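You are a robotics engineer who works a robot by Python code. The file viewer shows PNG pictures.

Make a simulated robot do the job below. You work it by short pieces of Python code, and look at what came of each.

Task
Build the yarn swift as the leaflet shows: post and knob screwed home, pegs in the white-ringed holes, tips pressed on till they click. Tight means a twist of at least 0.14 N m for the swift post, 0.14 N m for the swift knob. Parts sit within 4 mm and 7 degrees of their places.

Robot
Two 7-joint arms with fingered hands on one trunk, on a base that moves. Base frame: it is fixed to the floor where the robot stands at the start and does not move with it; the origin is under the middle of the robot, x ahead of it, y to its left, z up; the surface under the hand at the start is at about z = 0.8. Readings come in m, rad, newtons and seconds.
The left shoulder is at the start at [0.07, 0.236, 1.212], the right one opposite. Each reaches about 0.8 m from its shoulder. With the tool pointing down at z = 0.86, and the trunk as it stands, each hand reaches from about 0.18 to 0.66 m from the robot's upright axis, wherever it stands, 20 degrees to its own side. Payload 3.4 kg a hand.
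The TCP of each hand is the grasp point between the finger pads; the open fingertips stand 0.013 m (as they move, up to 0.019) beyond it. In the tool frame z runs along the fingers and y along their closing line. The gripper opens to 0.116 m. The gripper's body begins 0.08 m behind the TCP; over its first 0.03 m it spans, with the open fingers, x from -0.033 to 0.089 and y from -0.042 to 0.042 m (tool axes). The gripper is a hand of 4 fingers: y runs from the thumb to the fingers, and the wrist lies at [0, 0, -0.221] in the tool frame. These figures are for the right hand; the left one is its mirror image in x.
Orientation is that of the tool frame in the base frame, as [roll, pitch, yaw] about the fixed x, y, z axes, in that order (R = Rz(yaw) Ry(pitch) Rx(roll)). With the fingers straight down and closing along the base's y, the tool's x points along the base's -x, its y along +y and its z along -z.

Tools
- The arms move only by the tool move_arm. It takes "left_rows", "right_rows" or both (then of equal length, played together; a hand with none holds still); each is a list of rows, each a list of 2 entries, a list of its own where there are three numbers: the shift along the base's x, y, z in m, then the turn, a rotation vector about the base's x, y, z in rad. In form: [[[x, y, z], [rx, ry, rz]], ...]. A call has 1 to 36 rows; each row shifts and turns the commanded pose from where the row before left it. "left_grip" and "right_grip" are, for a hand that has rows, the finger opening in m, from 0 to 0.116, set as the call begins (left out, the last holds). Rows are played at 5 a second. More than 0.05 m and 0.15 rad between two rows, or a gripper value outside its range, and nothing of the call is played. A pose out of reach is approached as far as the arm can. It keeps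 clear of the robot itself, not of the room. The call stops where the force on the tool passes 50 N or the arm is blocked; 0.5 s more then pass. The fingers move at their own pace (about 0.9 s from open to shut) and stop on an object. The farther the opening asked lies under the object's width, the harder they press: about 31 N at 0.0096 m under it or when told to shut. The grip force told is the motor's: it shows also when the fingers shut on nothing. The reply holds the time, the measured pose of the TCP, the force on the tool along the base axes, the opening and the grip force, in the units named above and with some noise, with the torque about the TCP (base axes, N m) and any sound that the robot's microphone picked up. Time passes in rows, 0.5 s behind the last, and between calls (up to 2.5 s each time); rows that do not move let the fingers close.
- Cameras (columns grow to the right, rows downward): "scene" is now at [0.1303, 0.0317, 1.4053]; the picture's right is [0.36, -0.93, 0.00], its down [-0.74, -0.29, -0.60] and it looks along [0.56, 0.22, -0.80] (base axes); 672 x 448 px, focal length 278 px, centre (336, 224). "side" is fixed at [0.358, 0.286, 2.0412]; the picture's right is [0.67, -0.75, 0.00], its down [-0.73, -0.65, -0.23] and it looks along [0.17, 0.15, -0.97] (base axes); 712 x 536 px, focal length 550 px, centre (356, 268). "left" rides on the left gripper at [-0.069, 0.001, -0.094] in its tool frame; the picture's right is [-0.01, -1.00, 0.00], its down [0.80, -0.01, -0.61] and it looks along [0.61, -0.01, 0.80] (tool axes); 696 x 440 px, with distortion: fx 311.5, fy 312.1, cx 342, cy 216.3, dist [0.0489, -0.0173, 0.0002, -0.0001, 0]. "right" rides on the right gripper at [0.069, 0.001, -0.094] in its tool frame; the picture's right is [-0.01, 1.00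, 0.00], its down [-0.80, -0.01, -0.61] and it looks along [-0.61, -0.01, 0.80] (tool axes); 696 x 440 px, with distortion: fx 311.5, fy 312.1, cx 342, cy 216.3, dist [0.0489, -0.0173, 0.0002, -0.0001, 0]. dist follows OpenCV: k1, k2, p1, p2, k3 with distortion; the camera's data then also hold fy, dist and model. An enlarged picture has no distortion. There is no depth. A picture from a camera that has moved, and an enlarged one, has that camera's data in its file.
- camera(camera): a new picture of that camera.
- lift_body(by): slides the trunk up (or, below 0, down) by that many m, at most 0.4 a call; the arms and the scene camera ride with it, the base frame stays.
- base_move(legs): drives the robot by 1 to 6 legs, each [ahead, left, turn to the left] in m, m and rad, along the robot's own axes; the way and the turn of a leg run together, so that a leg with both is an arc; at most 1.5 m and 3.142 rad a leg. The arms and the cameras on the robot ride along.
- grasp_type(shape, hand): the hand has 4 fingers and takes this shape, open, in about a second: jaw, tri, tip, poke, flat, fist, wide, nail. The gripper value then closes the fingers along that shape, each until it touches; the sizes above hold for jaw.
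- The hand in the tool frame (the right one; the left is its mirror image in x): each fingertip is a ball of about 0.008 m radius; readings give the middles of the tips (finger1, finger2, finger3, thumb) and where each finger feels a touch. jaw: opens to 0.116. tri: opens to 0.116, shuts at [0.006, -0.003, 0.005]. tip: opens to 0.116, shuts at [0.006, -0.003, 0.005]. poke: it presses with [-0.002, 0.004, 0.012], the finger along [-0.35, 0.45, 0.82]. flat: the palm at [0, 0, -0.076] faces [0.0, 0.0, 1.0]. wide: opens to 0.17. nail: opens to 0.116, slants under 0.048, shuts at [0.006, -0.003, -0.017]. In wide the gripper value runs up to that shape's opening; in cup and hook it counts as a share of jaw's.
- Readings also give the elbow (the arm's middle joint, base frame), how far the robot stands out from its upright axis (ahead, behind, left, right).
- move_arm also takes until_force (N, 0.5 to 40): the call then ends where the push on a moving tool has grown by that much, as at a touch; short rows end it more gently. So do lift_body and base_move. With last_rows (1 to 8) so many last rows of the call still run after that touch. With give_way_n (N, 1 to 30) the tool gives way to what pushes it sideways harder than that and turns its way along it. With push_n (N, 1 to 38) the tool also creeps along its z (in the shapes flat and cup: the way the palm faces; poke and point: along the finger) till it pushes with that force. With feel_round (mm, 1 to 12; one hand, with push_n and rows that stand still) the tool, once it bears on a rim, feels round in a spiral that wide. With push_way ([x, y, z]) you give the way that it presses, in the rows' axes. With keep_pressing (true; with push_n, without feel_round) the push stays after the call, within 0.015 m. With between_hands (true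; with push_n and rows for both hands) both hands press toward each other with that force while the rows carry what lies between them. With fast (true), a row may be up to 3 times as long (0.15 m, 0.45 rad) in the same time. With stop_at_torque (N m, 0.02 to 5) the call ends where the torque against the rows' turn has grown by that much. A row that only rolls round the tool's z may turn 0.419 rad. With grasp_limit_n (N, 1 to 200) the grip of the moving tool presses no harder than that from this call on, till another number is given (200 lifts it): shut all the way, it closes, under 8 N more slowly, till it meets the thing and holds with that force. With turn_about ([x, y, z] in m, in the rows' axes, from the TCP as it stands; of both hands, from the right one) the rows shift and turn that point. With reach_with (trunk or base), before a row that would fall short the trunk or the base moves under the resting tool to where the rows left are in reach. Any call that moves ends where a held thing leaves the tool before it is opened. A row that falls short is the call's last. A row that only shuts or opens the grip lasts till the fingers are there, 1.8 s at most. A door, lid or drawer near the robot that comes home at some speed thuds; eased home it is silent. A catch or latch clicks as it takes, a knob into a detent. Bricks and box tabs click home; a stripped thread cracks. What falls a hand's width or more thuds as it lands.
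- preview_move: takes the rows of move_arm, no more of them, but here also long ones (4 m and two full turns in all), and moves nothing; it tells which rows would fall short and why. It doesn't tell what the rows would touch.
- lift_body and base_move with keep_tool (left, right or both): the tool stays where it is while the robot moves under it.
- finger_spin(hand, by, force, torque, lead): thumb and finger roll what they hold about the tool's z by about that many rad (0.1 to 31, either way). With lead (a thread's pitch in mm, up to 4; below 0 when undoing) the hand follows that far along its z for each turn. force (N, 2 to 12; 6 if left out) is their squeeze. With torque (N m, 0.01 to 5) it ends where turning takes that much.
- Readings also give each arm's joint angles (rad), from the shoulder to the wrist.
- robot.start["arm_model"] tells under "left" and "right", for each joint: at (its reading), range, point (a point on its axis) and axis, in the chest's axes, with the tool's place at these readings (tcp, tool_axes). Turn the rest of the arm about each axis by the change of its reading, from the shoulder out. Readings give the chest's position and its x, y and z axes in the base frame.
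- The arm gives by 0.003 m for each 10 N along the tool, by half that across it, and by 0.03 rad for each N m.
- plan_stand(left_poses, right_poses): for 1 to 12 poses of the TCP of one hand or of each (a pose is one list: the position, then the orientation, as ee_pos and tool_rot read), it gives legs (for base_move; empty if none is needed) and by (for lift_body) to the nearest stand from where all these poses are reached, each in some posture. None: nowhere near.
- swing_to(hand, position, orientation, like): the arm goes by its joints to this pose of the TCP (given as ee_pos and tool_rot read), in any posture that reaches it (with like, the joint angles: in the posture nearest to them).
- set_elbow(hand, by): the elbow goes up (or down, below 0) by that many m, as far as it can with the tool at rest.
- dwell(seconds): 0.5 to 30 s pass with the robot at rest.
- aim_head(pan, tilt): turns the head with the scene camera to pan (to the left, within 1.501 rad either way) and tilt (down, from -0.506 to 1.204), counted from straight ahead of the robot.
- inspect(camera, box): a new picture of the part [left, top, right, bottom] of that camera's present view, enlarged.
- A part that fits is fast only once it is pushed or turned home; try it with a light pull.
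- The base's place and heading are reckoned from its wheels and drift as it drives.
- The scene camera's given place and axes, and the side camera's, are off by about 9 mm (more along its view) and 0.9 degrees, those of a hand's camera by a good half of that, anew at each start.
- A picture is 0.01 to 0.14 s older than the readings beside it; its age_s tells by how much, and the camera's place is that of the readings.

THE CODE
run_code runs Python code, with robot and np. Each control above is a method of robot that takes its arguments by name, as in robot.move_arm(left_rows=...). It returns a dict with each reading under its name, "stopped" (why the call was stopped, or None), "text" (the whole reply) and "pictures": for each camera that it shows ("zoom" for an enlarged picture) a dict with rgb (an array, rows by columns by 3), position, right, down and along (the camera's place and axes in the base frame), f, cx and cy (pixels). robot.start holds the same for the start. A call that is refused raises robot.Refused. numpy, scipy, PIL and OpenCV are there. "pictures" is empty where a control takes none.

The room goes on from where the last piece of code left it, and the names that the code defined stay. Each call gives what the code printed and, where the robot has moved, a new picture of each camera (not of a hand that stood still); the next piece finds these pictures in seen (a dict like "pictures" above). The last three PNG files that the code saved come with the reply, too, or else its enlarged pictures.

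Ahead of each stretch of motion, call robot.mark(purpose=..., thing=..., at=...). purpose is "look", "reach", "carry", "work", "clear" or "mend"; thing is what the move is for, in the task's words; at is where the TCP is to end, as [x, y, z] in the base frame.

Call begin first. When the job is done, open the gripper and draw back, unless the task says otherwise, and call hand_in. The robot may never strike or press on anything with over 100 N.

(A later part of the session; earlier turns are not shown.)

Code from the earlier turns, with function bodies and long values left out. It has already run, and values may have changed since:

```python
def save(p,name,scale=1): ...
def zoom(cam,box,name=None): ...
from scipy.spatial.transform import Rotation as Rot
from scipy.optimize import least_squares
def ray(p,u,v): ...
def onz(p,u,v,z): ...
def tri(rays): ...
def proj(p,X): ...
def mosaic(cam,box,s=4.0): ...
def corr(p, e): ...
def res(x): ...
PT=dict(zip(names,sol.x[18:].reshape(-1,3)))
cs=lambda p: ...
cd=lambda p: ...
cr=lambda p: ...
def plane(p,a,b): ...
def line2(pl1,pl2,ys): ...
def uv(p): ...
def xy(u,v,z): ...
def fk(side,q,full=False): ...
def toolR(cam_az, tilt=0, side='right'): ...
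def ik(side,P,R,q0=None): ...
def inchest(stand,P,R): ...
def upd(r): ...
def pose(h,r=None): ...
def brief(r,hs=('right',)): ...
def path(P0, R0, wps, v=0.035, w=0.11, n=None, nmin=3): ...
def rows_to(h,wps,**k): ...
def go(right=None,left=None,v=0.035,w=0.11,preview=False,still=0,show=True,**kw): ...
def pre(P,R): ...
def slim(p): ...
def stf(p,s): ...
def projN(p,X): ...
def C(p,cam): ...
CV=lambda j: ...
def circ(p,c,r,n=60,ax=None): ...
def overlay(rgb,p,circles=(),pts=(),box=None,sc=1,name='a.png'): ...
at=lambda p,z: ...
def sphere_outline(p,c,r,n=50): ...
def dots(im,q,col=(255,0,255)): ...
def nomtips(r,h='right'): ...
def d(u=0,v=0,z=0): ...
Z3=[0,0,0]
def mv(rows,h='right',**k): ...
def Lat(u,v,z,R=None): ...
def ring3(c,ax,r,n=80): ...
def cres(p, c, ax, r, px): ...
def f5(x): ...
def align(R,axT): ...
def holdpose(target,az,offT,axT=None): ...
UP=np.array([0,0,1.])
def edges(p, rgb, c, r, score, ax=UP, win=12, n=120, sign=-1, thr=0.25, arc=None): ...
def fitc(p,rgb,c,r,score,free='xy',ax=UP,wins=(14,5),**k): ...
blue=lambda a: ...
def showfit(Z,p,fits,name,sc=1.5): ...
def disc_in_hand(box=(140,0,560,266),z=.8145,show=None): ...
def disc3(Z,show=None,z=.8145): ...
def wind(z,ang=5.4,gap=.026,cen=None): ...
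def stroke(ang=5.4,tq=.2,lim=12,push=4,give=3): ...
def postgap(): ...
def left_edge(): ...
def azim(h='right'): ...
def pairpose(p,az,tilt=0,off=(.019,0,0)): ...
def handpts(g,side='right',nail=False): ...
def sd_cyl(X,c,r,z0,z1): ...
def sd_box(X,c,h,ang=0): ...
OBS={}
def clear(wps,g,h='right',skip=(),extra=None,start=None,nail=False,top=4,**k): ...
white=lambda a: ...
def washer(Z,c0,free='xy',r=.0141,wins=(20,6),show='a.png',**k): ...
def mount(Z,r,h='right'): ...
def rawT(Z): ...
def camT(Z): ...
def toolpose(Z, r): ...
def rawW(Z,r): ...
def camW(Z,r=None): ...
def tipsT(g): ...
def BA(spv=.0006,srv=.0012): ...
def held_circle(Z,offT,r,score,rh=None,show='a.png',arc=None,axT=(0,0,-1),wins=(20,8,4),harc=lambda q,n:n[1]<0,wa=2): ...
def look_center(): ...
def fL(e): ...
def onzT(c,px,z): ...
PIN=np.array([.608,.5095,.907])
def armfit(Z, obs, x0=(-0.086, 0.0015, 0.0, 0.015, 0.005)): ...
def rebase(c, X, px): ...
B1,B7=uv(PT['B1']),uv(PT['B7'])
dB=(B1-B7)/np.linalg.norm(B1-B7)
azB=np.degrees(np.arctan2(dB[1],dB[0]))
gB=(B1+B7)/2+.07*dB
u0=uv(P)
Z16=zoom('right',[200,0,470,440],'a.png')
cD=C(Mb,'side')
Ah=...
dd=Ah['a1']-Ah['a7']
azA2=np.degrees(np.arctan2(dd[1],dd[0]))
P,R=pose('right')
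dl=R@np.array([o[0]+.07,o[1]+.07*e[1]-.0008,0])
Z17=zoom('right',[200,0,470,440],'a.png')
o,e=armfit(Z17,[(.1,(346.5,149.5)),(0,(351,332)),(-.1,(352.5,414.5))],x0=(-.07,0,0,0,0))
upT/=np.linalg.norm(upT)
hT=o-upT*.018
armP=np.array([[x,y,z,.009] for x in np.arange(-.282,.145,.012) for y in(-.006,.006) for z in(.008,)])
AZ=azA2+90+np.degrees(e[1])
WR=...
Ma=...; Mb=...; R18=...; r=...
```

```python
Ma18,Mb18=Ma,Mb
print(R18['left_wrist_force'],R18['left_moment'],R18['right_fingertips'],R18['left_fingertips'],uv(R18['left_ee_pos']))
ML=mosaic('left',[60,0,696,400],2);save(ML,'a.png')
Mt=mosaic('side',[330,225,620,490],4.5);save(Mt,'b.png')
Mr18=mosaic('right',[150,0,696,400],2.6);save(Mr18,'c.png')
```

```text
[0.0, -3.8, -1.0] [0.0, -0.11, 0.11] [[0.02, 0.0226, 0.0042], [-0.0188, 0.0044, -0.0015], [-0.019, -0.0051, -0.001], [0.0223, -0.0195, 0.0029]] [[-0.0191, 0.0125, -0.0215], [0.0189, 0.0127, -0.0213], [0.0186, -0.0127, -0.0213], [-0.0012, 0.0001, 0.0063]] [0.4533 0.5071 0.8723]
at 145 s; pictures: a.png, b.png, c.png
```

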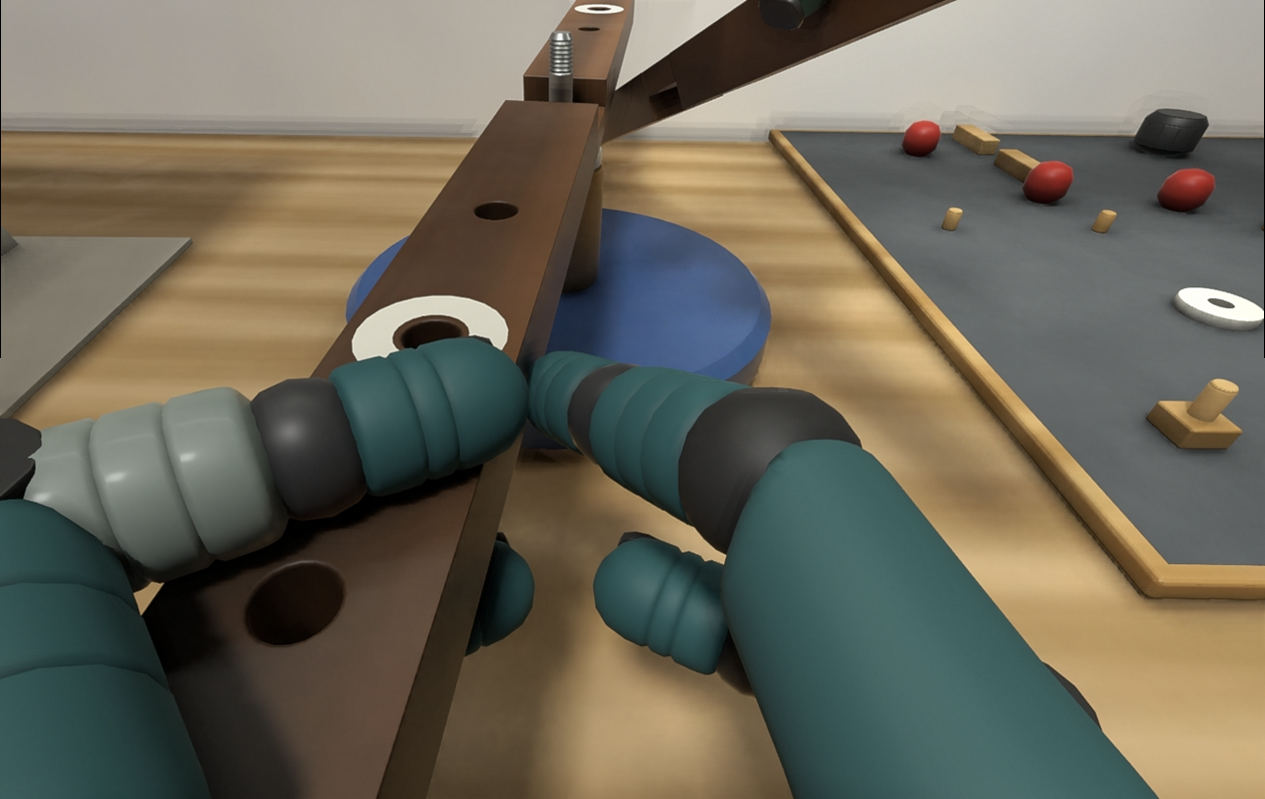

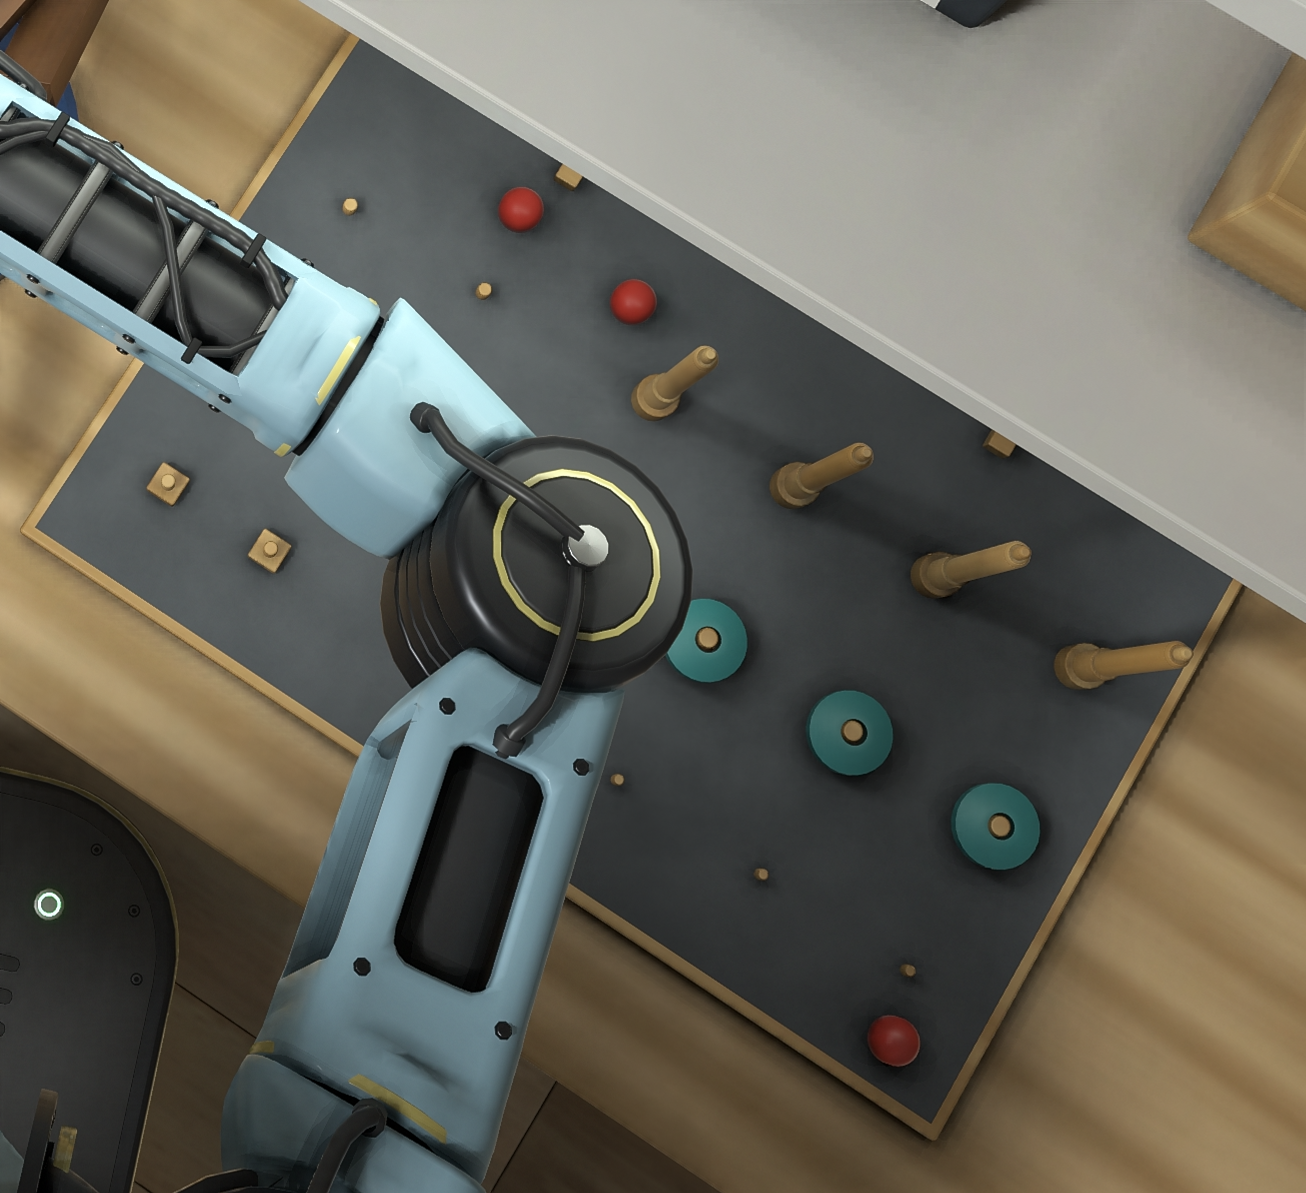

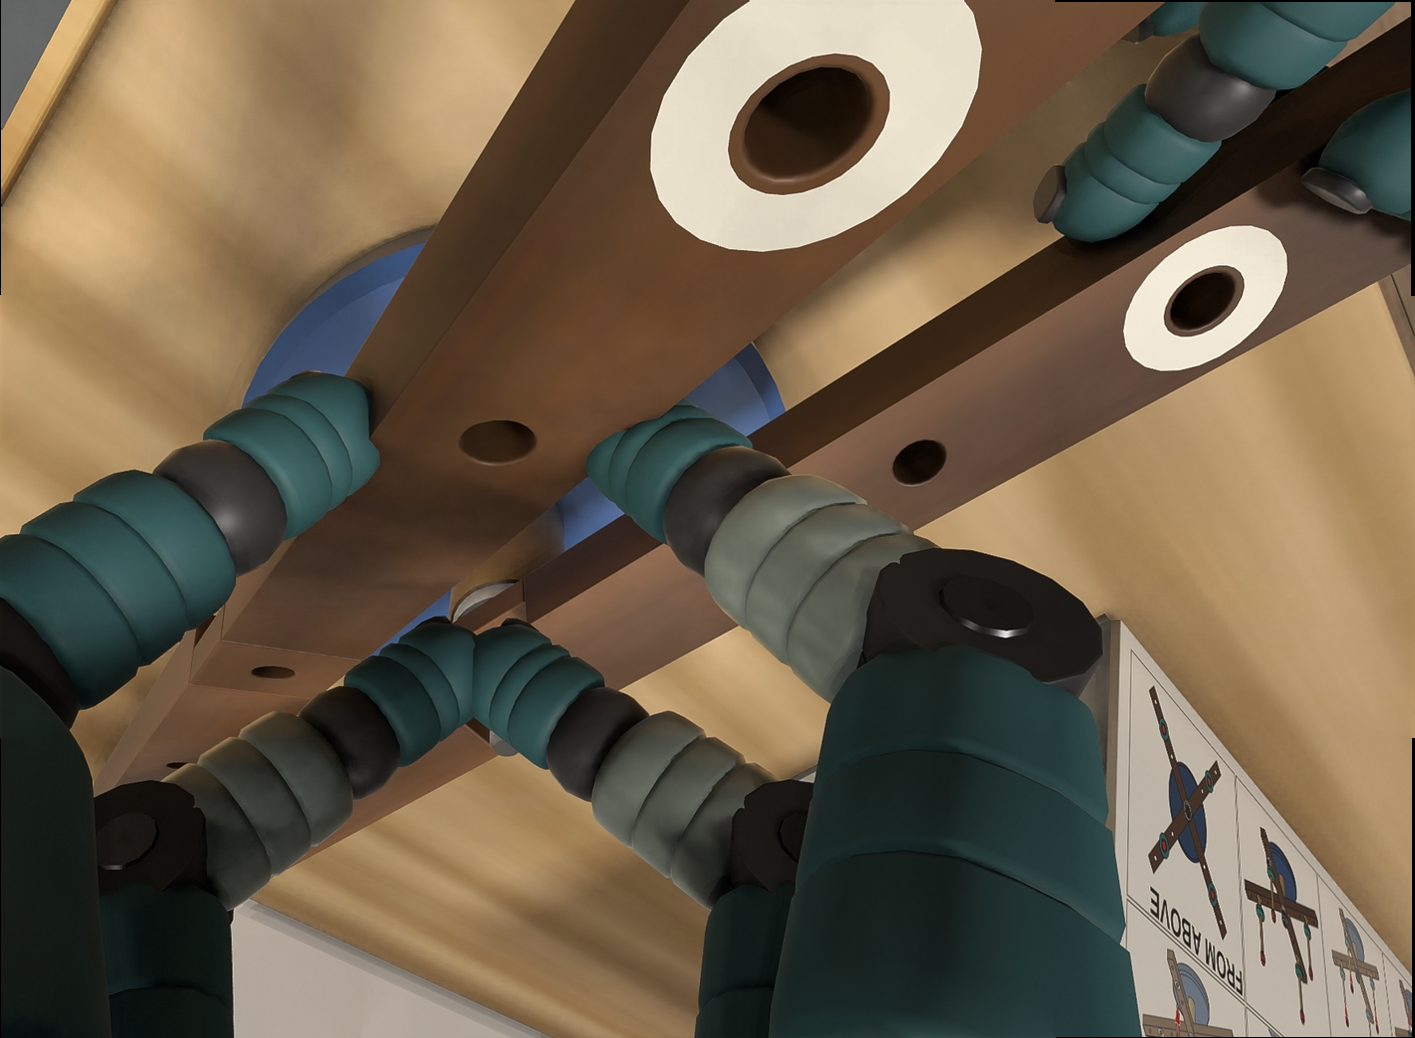

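```python
cS,cD,cH=C(Ma18,'scene'),C(Mb18,'side'),camW(Mr18,R18)
obs=[(cS,.2,(607,583)),(cD,.2,(395.5,817)),(cS,.15,(603,478)),(cD,.15,(446.5,716)),(cH,.15,(809,123)),(cS,.1,(601,390)),(cH,.1,(498,442)),(cH,0,(273,672)),(cD,-.1,(671,275)),(cH,-.1,(177,765))]
def dirv(az,el): return xy(np.cos(el)*np.cos(az),np.cos(el)*np.sin(az),np.sin(el))
def f(x): return np.concatenate([(projN(c,np.array([x[:3]+s*dirv(x[3],x[4])]))[0]-px)/(8 if c is cH else 1.5) for c,s,px in obs])
s=least_squares(f,[*xy(.64,.45,.9),np.pi,.3],x_scale=.001);xB=s.x;print('B centre top',uv(xB[:3]),np.degrees(xB[3:]),np.round(s.fun,1))
for k in(.22,.1,0,-.1,-.15,-.22):print(k,uv(xB[:3]+k*dirv(*xB[3:])))
for n,px in dict(a1=(154,786),a2=(232,696),a3=(310.5,609),a5=(612,267)).items():print(n,uv(onz(cD,*px,.887)))
print(uv(tri([ray(cD,232,696),ray(cS,369.5,671.5)])[0]))
fd=fitc(cD,Mb18['rgb'],xy(.608,.5096,.815),.085,blue,wins=(20,8,4));print('disc',uv(fd[0]),fd[3])
cT_=C(Mt,'side');tp={'P1':(708,354),'P2':(863,453),'P3':(1021,552),'P4':(1183,653),'G2':(708,638),'G3':(854,731),'G4':(1001,825),'q1':(168,482),'q2':(270.5,549),'t1':(350,206),'t2':(484.5,290),'c3':(36,527),'c1':(933,1124),'T2':(521,209),'T3':(633.5,301),'T4':(893.5,1041)}
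for n,px in tp.items():X=uv(onz(cT_,*px,PT[n][2]));print(n,X,X-uv(PT[n]))
```

```text
B centre top [0.6336 0.4617 0.898 ] [190.9134  20.4119] [-0.2  0.1 -0.2  0.9  0.5 -0.1  0.2  0.6 -0.3  1.4  0.2 -0.2  0.5  0.3  0.6  0.2  0.4  0.2  1.1  0.2]
0.22 [0.4311 0.4226 0.9748]
0.1 [0.5415 0.4439 0.9329]
0 [0.6336 0.4617 0.898 ]
-0.1 [0.7256 0.4794 0.8631]
-0.15 [0.7716 0.4883 0.8457]
-0.22 [0.836  0.5007 0.8213]
a1 [0.4088 0.5348 0.887 ]
a2 [0.4585 0.5293 0.887 ]
a3 [0.5081 0.5227 0.887 ]
a5 [0.708  0.4988 0.887 ]
[0.4588 0.5304 0.8823]
disc [0.608  0.5098 0.815 ] 0.19063636678507445
P1 [0.6973 0.1235 0.9407] [0.0417 0.0412 0.    ]
P2 [0.6958 0.0433 0.9405] [0.0403 0.0411 0.    ]
P3 [ 0.6951 -0.0365  0.9403] [0.0394 0.0414 0.    ]
P4 [ 0.6947 -0.1167  0.9397] [0.0392 0.0414 0.    ]
G2 [0.6068 0.0431 0.8266] [ 0.0413  0.0409 -0.    ]
G3 [ 0.6065 -0.0375  0.8263] [0.0406 0.0406 0.    ]
G4 [ 0.606  -0.117   0.8267] [0.0404 0.0411 0.    ]
q1 [0.5285 0.3035 0.8264] [0.043  0.0421 0.    ]
q2 [0.5281 0.2437 0.8267] [0.0427 0.042  0.    ]
t1 [0.6983 0.3022 0.8164] [0.0427 0.0404 0.    ]
t2 [0.6979 0.2222 0.8166] [0.0424 0.0403 0.    ]
c3 [0.4759 0.3479 0.8069] [0.0446 0.0426 0.    ]
c1 [ 0.4715 -0.1605  0.8075] [0.0396 0.0416 0.    ]
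T2 [0.7438 0.2283 0.8173] [0.0474 0.044  0.    ]
T3 [0.7334 0.1564 0.8176] [0.0466 0.0439 0.    ]
T4 [ 0.4933 -0.1242  0.8173] [0.043  0.0467 0.    ]
at 145 s; pictures: none, as the robot has not moved
```

```python
def Bframe(x):
    ex=dirv(x[3],x[4]);ey=np.cross(UP,ex);ey/=np.linalg.norm(ey);ez=np.cross(ex,ey)
    Rr=Rot.from_rotvec(ex*x[5]).as_matrix();return x[:3],np.stack([ex,Rr@ey,Rr@ez],1)
cor=[(cS,(.22,-.015,0),(566,665)),(cS,(.22,.015,0),(653,624)),(cS,(.22,.015,-.018),(677,656)),(cS,(.22,-.015,-.018),(594,697)),(cD,(.22,-.015,0),(337,861)),(cD,(.22,.015,0),(406,878)),(cD,(.22,.015,-.018),(414,900))]
def f2(x):
    o,Rb=Bframe(x);return np.r_[f(x),np.concatenate([(projN(c,np.array([o+Rb@np.array(p)]))[0]-px)/2 for c,p,px in cor])]
s=least_squares(f2,[*xB,0.3],x_scale=.001);print(np.degrees(s.x[3:]),np.round(s.fun,1));oB,RB=Bframe(s.x)
P,R=toolpose(Mr18,R18)
for t in R18['right_fingertips']:print('tip in B',RB.T@(P+R@np.array(t)-oB))
for t in([0.0199,0.0194,0.0043],[0.0202,-0.0158,0.0047]):print('touch in B',RB.T@(P+R@np.array(t)-oB))
for sy in(1,-1):print('far end bottom',uv(oB+RB@[-.22,.015*sy,-.018]))
print('closing axis in B',RB.T@R[:,1],'tool z in B',RB.T@R[:,2])
```

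```text
[190.791   19.4239  15.0063] [ 0.4  4.4 -1.1  3.4  0.9  2.5 -0.5  2.6  0.8 -0.5  0.4  1.   0.9 -0.3  0.3  0.7  1.1 -1.5  0.4  1.3 -0.4 -3.  -0.  -2.8  0.1 -1.7 -1.4 -2.2  0.7 -3.1  0.2
 -1.9  1.2 -1.4]
tip in B [ 0.1064 -0.0172 -0.0011]
tip in B [ 0.0687 -0.0179  0.0199]
tip in B [ 0.0635 -0.01    0.0193]
tip in B [ 0.0871  0.0203 -0.002 ]
touch in B [ 0.1047 -0.0145 -0.0013]
touch in B [ 0.0867  0.0157 -0.0026]
far end bottom [0.8363 0.4805 0.8139]
far end bottom [0.8283 0.5085 0.8066]
closing axis in B [ 0.5133 -0.8578  0.0247] tool z in B [-0.3495 -0.2353 -0.9069]
at 145 s; pictures: none, as the robot has not moved
```

```python
robot.mark(purpose="mend",thing="upper arm",at=xy(.57,.393,.82).round(3).tolist())
P,R=pose('right');G=R@np.array([.021,.0015,.0036])
r=mv([[d(0,-.0005,-.0005),[0,0,-.04]]]+[[d(0,-.0007,-.001),[0,0,-.07]]]*7+[[Z3,[0,0,-.04]]]+[[Z3,Z3]]*2,turn_about=G.tolist());print(r['right_fingertips'],r['left_wrist_force'])
Zr=zoom('right',[150,0,550,330],'a.png');Ma=mosaic('scene',[190,220,330,375],5);save(Ma,'b.png');Mb=mosaic('side',[215,160,410,345],5);save(Mb,'c.png')
```

```text
t 149.0 stopped: None
right uv [0.5651 0.4443 0.9269] z_ax [ 0.0106  0.003  -0.9999] x_ax [-0.9747 -0.2231 -0.011 ] F [-0.2, -0.4, -0.4] M [0.06, 0.01, 0.05] gap 0.0231 gf 30.3 
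   q [1.215, 0.354, -1.351, 1.623, 1.229, -1.67, -0.229] elbow [0.5342 0.1374 1.1287]
  > left_mean force: [-0.07, -0.78, 0.36]
  > left_touch: [[-0.011, 0.0337, -0.0317], [0.0102, 0.0382, -0.066], -, [-0.0013, 0.0072, 0.0075]]
  > right_mean force: [-0.16, 0.18, -0.93]
  > right_touch: [[0.0189, 0.0147, 0.003], -, -, [0.0179, -0.0164, 0.003]]
  > right joints allow a turn about the tool's z of: [3.316, -2.793]
[[0.0194, 0.0191, 0.0033], [-0.0188, 0.0044, -0.0015], [-0.019, -0.0051, -0.001], [0.0178, -0.0204, 0.0045]] [0.6, -0.2, 0.8]
at 149 s; pictures: scene, right, side, a.png, b.png, c.png
```

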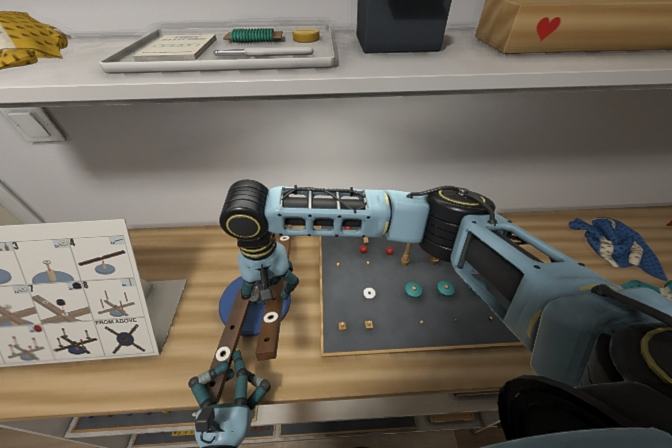

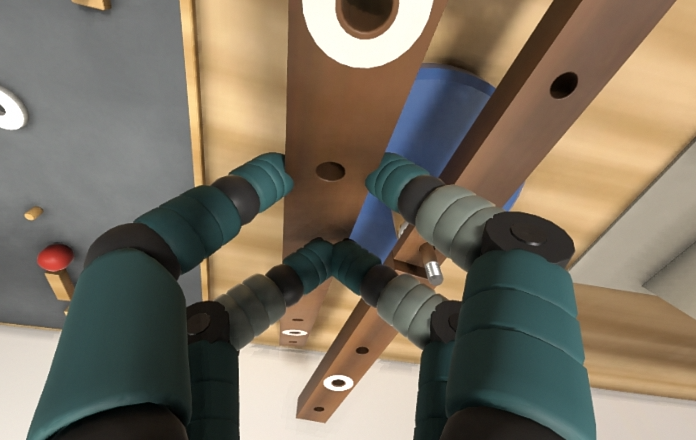

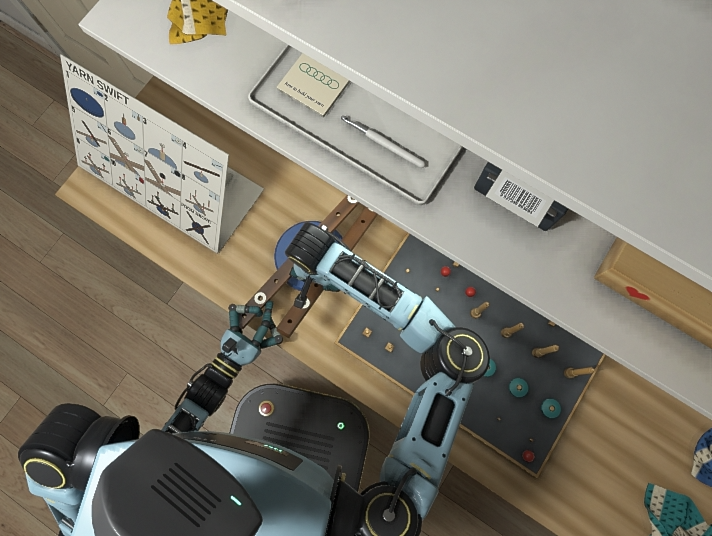

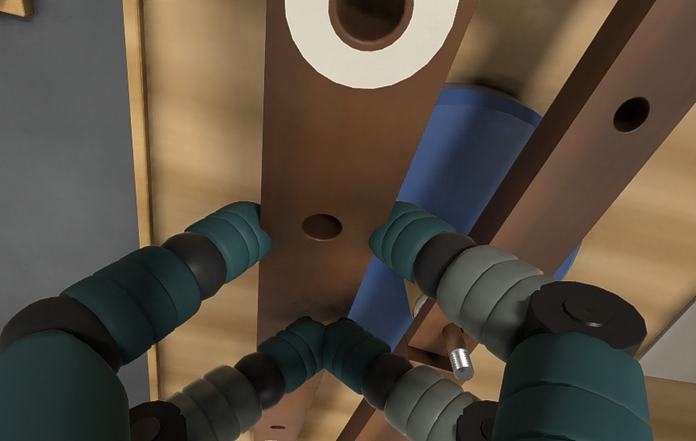

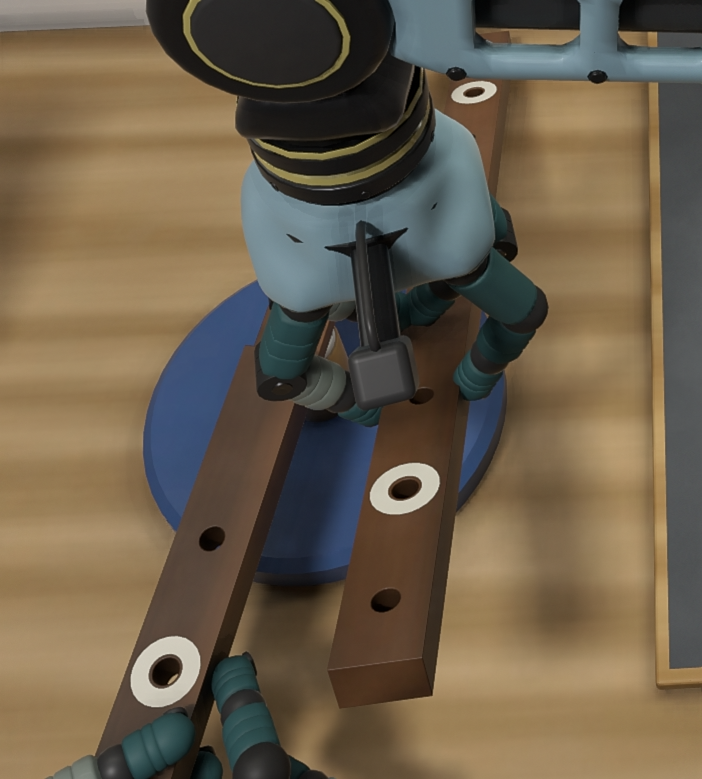

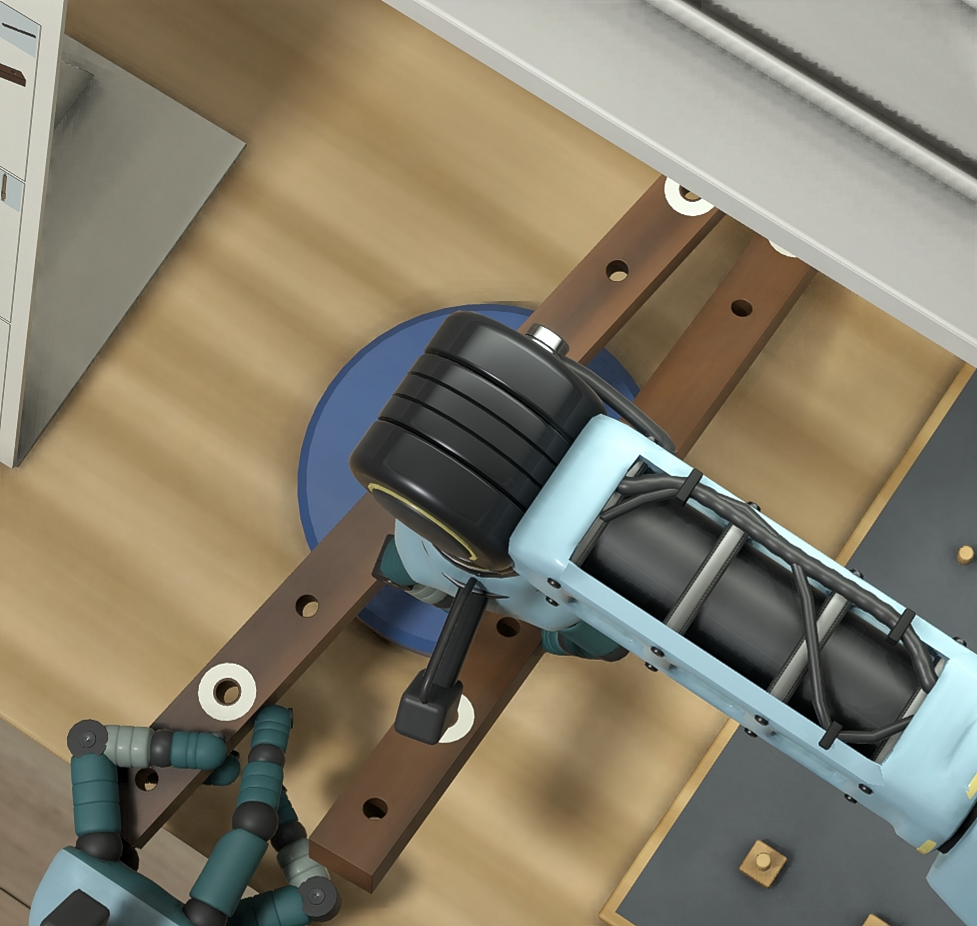

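```python
GT=np.array([.0186,-.0006,.0039]);P,R=pose('right');print(uv(P+R@GT))
WR=[pairpose((.547,.41,.905),191,-3,GT),pairpose((.548,.393,.865),188,-7,GT)]
r=go(right=WR,v=.012,w=.04);print(r['right_fingertips'])
Zr=zoom('right',[150,0,550,440],'a.png');Ma=mosaic('scene',[200,215,350,385],5);save(Ma,'b.png');Mb=mosaic('side',[230,170,425,355],5);save(Mb,'c.png')
```

```text
[0.5472 0.4396 0.9228]
t 151.4 stopped: None
right uv [0.5653 0.3956 0.8708] z_ax [ 0.1153  0.0186 -0.9932] x_ax [-0.9837 -0.1366 -0.1167] F [0.6, -0.4, -0.8] M [0.02, -0.05, 0.03] gap 0.0231 gf 29.9 
   q [1.098, 0.534, -1.422, 1.817, 1.038, -1.555, -0.101] elbow [0.5236 0.0848 1.1025]
  > left_touch: [[-0.011, 0.0329, -0.0322], [0.0103, 0.0376, -0.0664], -, [-0.0007, 0.0069, 0.0067]]
  > right_touch: [[0.0191, 0.0145, 0.0026], -, -, [0.018, -0.0159, 0.0036]]
  > right joints allow a turn about the tool's z of: [3.665, -2.967]
[[0.0194, 0.0191, 0.0033], [-0.0188, 0.0044, -0.0015], [-0.019, -0.0051, -0.001], [0.0178, -0.0204, 0.0045]]
at 151 s; pictures: scene, right, side, a.png, b.png, c.png
```

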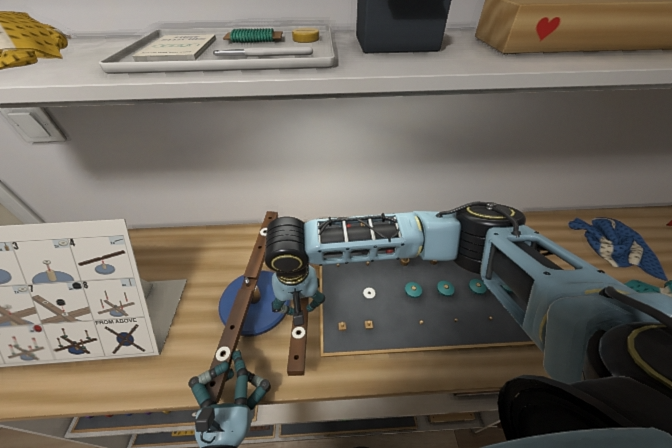

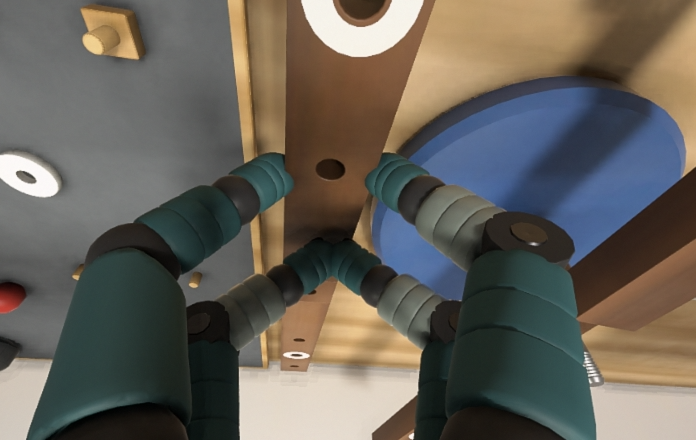

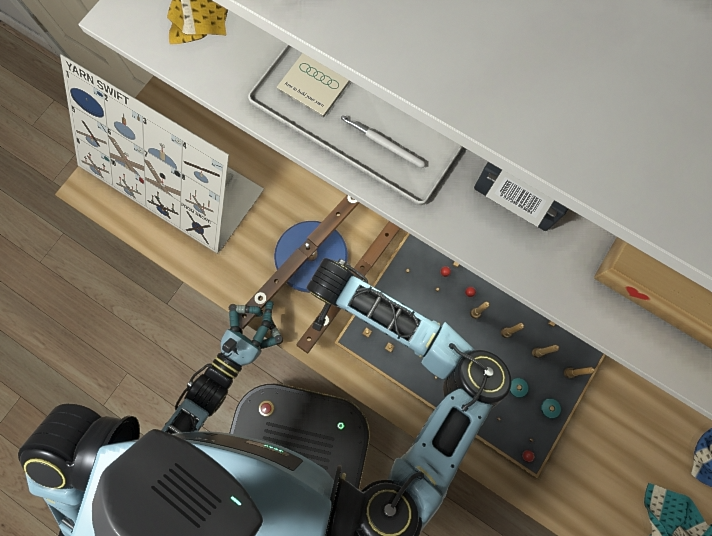

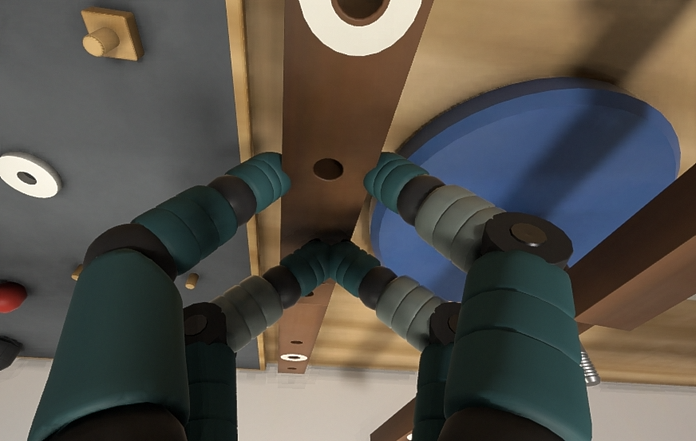

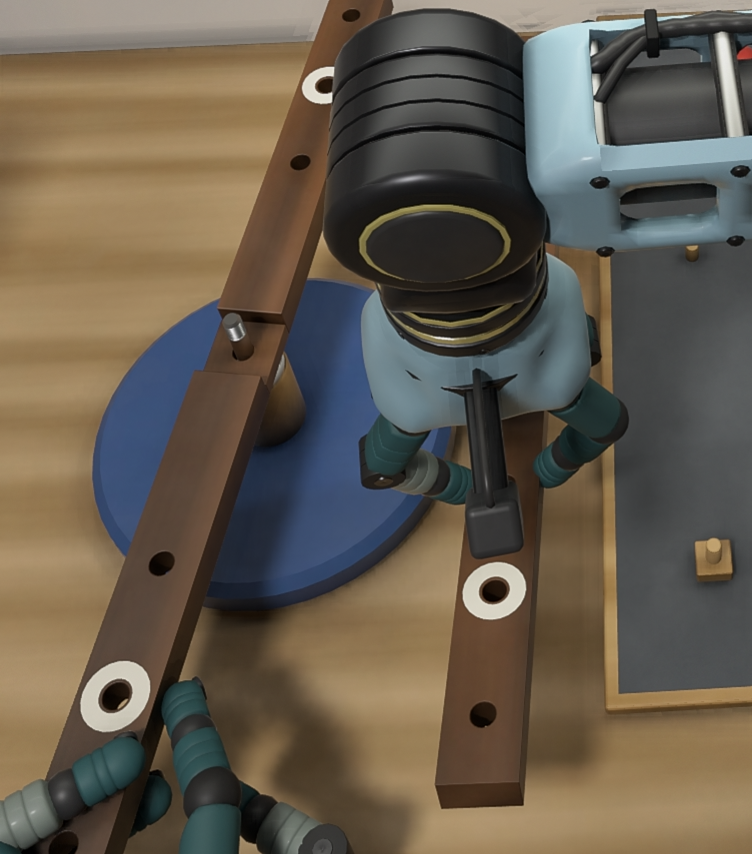

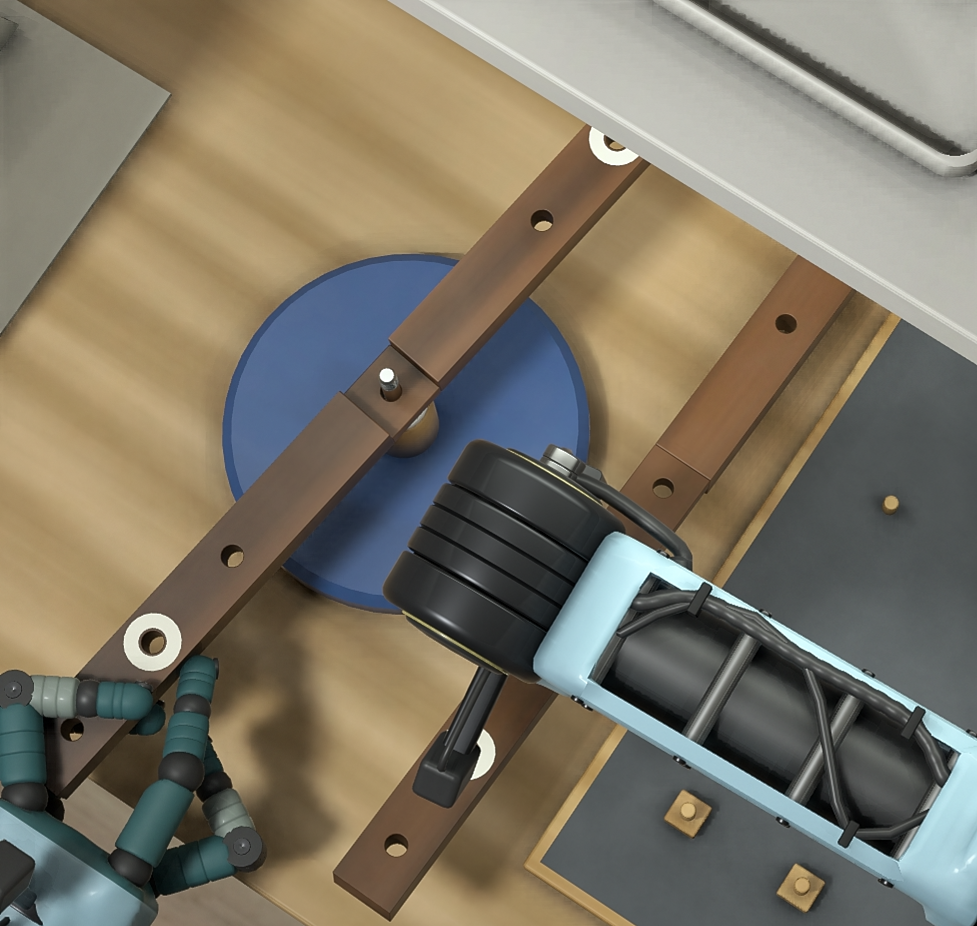

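```python
r=go(right=[pairpose((.546,.394,.8165),188.5,-14,GT)],v=.007,w=.04,until_force=3)
Zr=zoom('right',[150,0,550,440],'a.png');Ma=mosaic('scene',[240,260,350,385],5);save(Ma,'b.png')
```

```text
t 154.2 stopped: None
right uv [0.5624 0.3967 0.8247] z_ax [ 0.2414  0.0324 -0.9699] x_ax [-0.9599 -0.1392 -0.2435] F [0.0, -0.8, -0.6] M [0.0, -0.07, -0.06] gap 0.0235 gf 29.8 
   q [1.049, 0.518, -1.548, 1.826, 0.824, -1.459, -0.003] elbow [0.5171 0.0853 1.0872]
  > left_touch: [[-0.0115, 0.033, -0.0306], [0.01, 0.0381, -0.0652], -, [-0.0015, 0.0071, 0.0071]]
  > right_touch: [[0.0191, 0.0149, 0.0024], -, -, [0.0184, -0.0155, 0.0041]]
  > right joints allow a turn about the tool's z of: [3.84, -3.316]
at 154 s; pictures: scene, right, side, a.png, b.png
```

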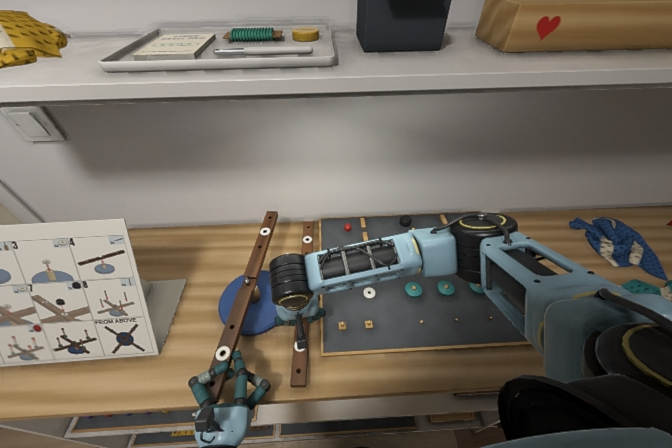

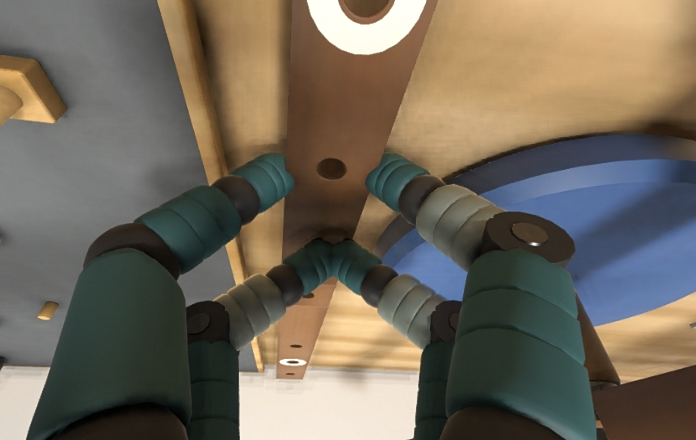

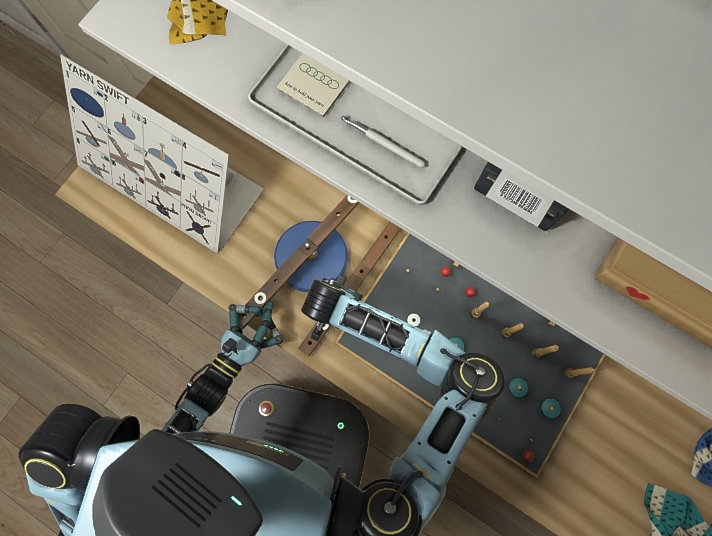

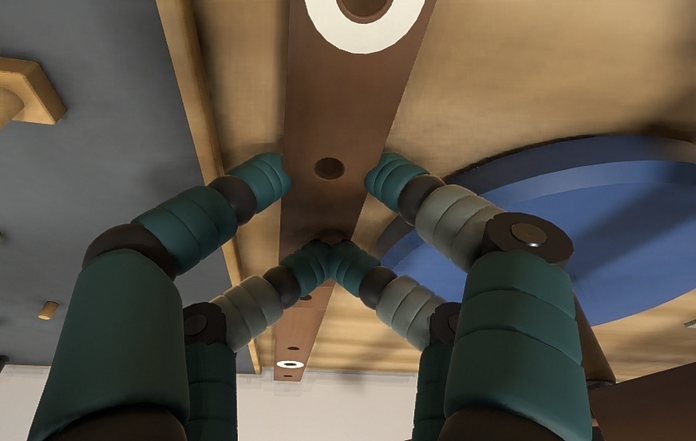

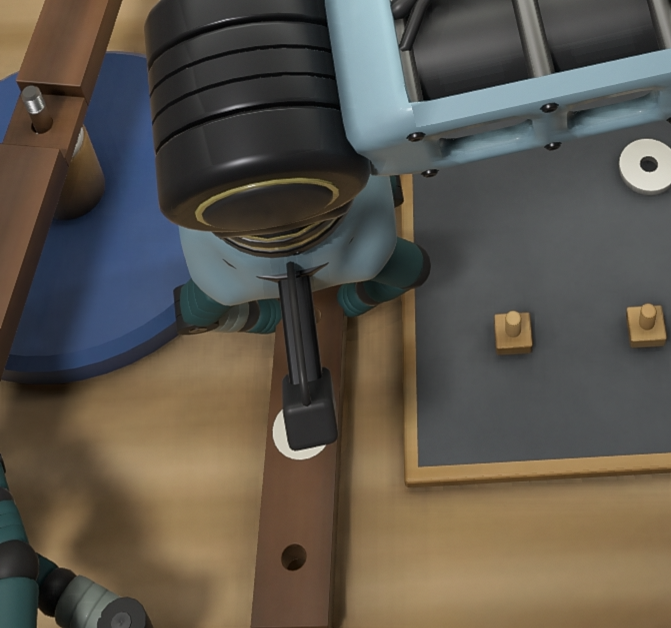

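```python
r=mv([[d(0,0,-.001),Z3]]+[[Z3,Z3]]*2,right_grip=.040);R19=r
Zr=zoom('right',[150,0,550,440],'a.png');Mb=mosaic('side',[270,190,425,370],5);save(Mb,'b.png')
```

```text
t 155.5 stopped: None
right uv [0.5619 0.3978 0.8251] z_ax [ 0.2427  0.0303 -0.9696] x_ax [-0.9592 -0.142  -0.2445] F [-0.4, -1.4, 1.2] M [0.06, -0.03, -0.01] gap 0.0415 gf 0.1 
   q [1.051, 0.517, -1.546, 1.826, 0.826, -1.461, -0.003] elbow [0.5165 0.0864 1.0869]
  > left_mean force: [0.22, -0.42, 0.5]
  > left_touch: [[-0.0109, 0.033, -0.0321], [0.0101, 0.0384, -0.0657], -, [-0.0007, 0.008, 0.0073]]
  > right_mean force: [-0.63, 0.44, 2.01]
  > right_touch: [-, [-0.0228, 0.0275, 0.0125], -, -]
  > right joints allow a turn about the tool's z of: [3.84, -3.316]
at 156 s; pictures: scene, right, side, a.png, b.png
```

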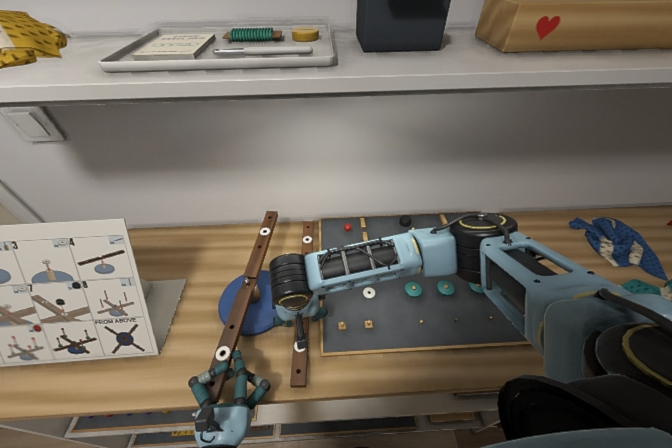

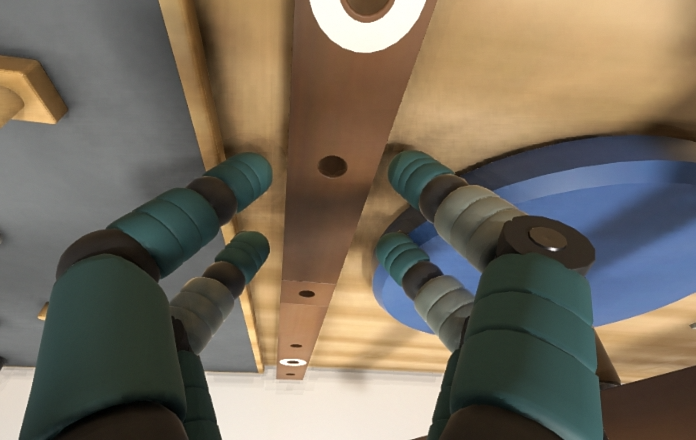

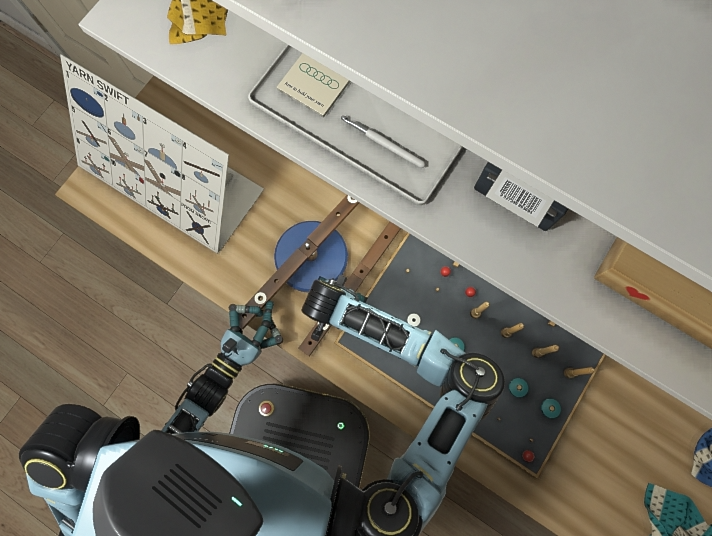

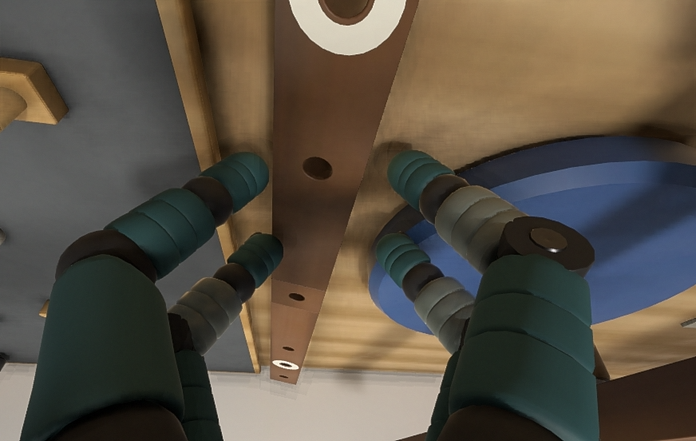

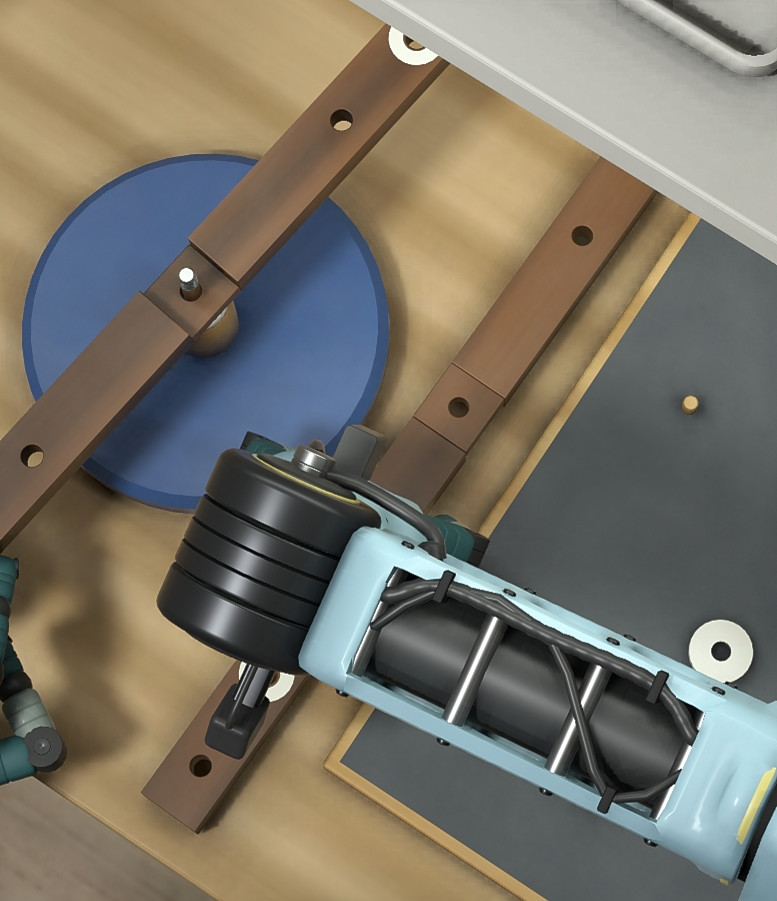

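```python
Zr=zoom('right',[150,0,550,440],'a.png');Mb=mosaic('side',[270,190,425,370],5);save(Mb,'b.png')
```

```text
at 156 s; pictures: a.png, b.png
```

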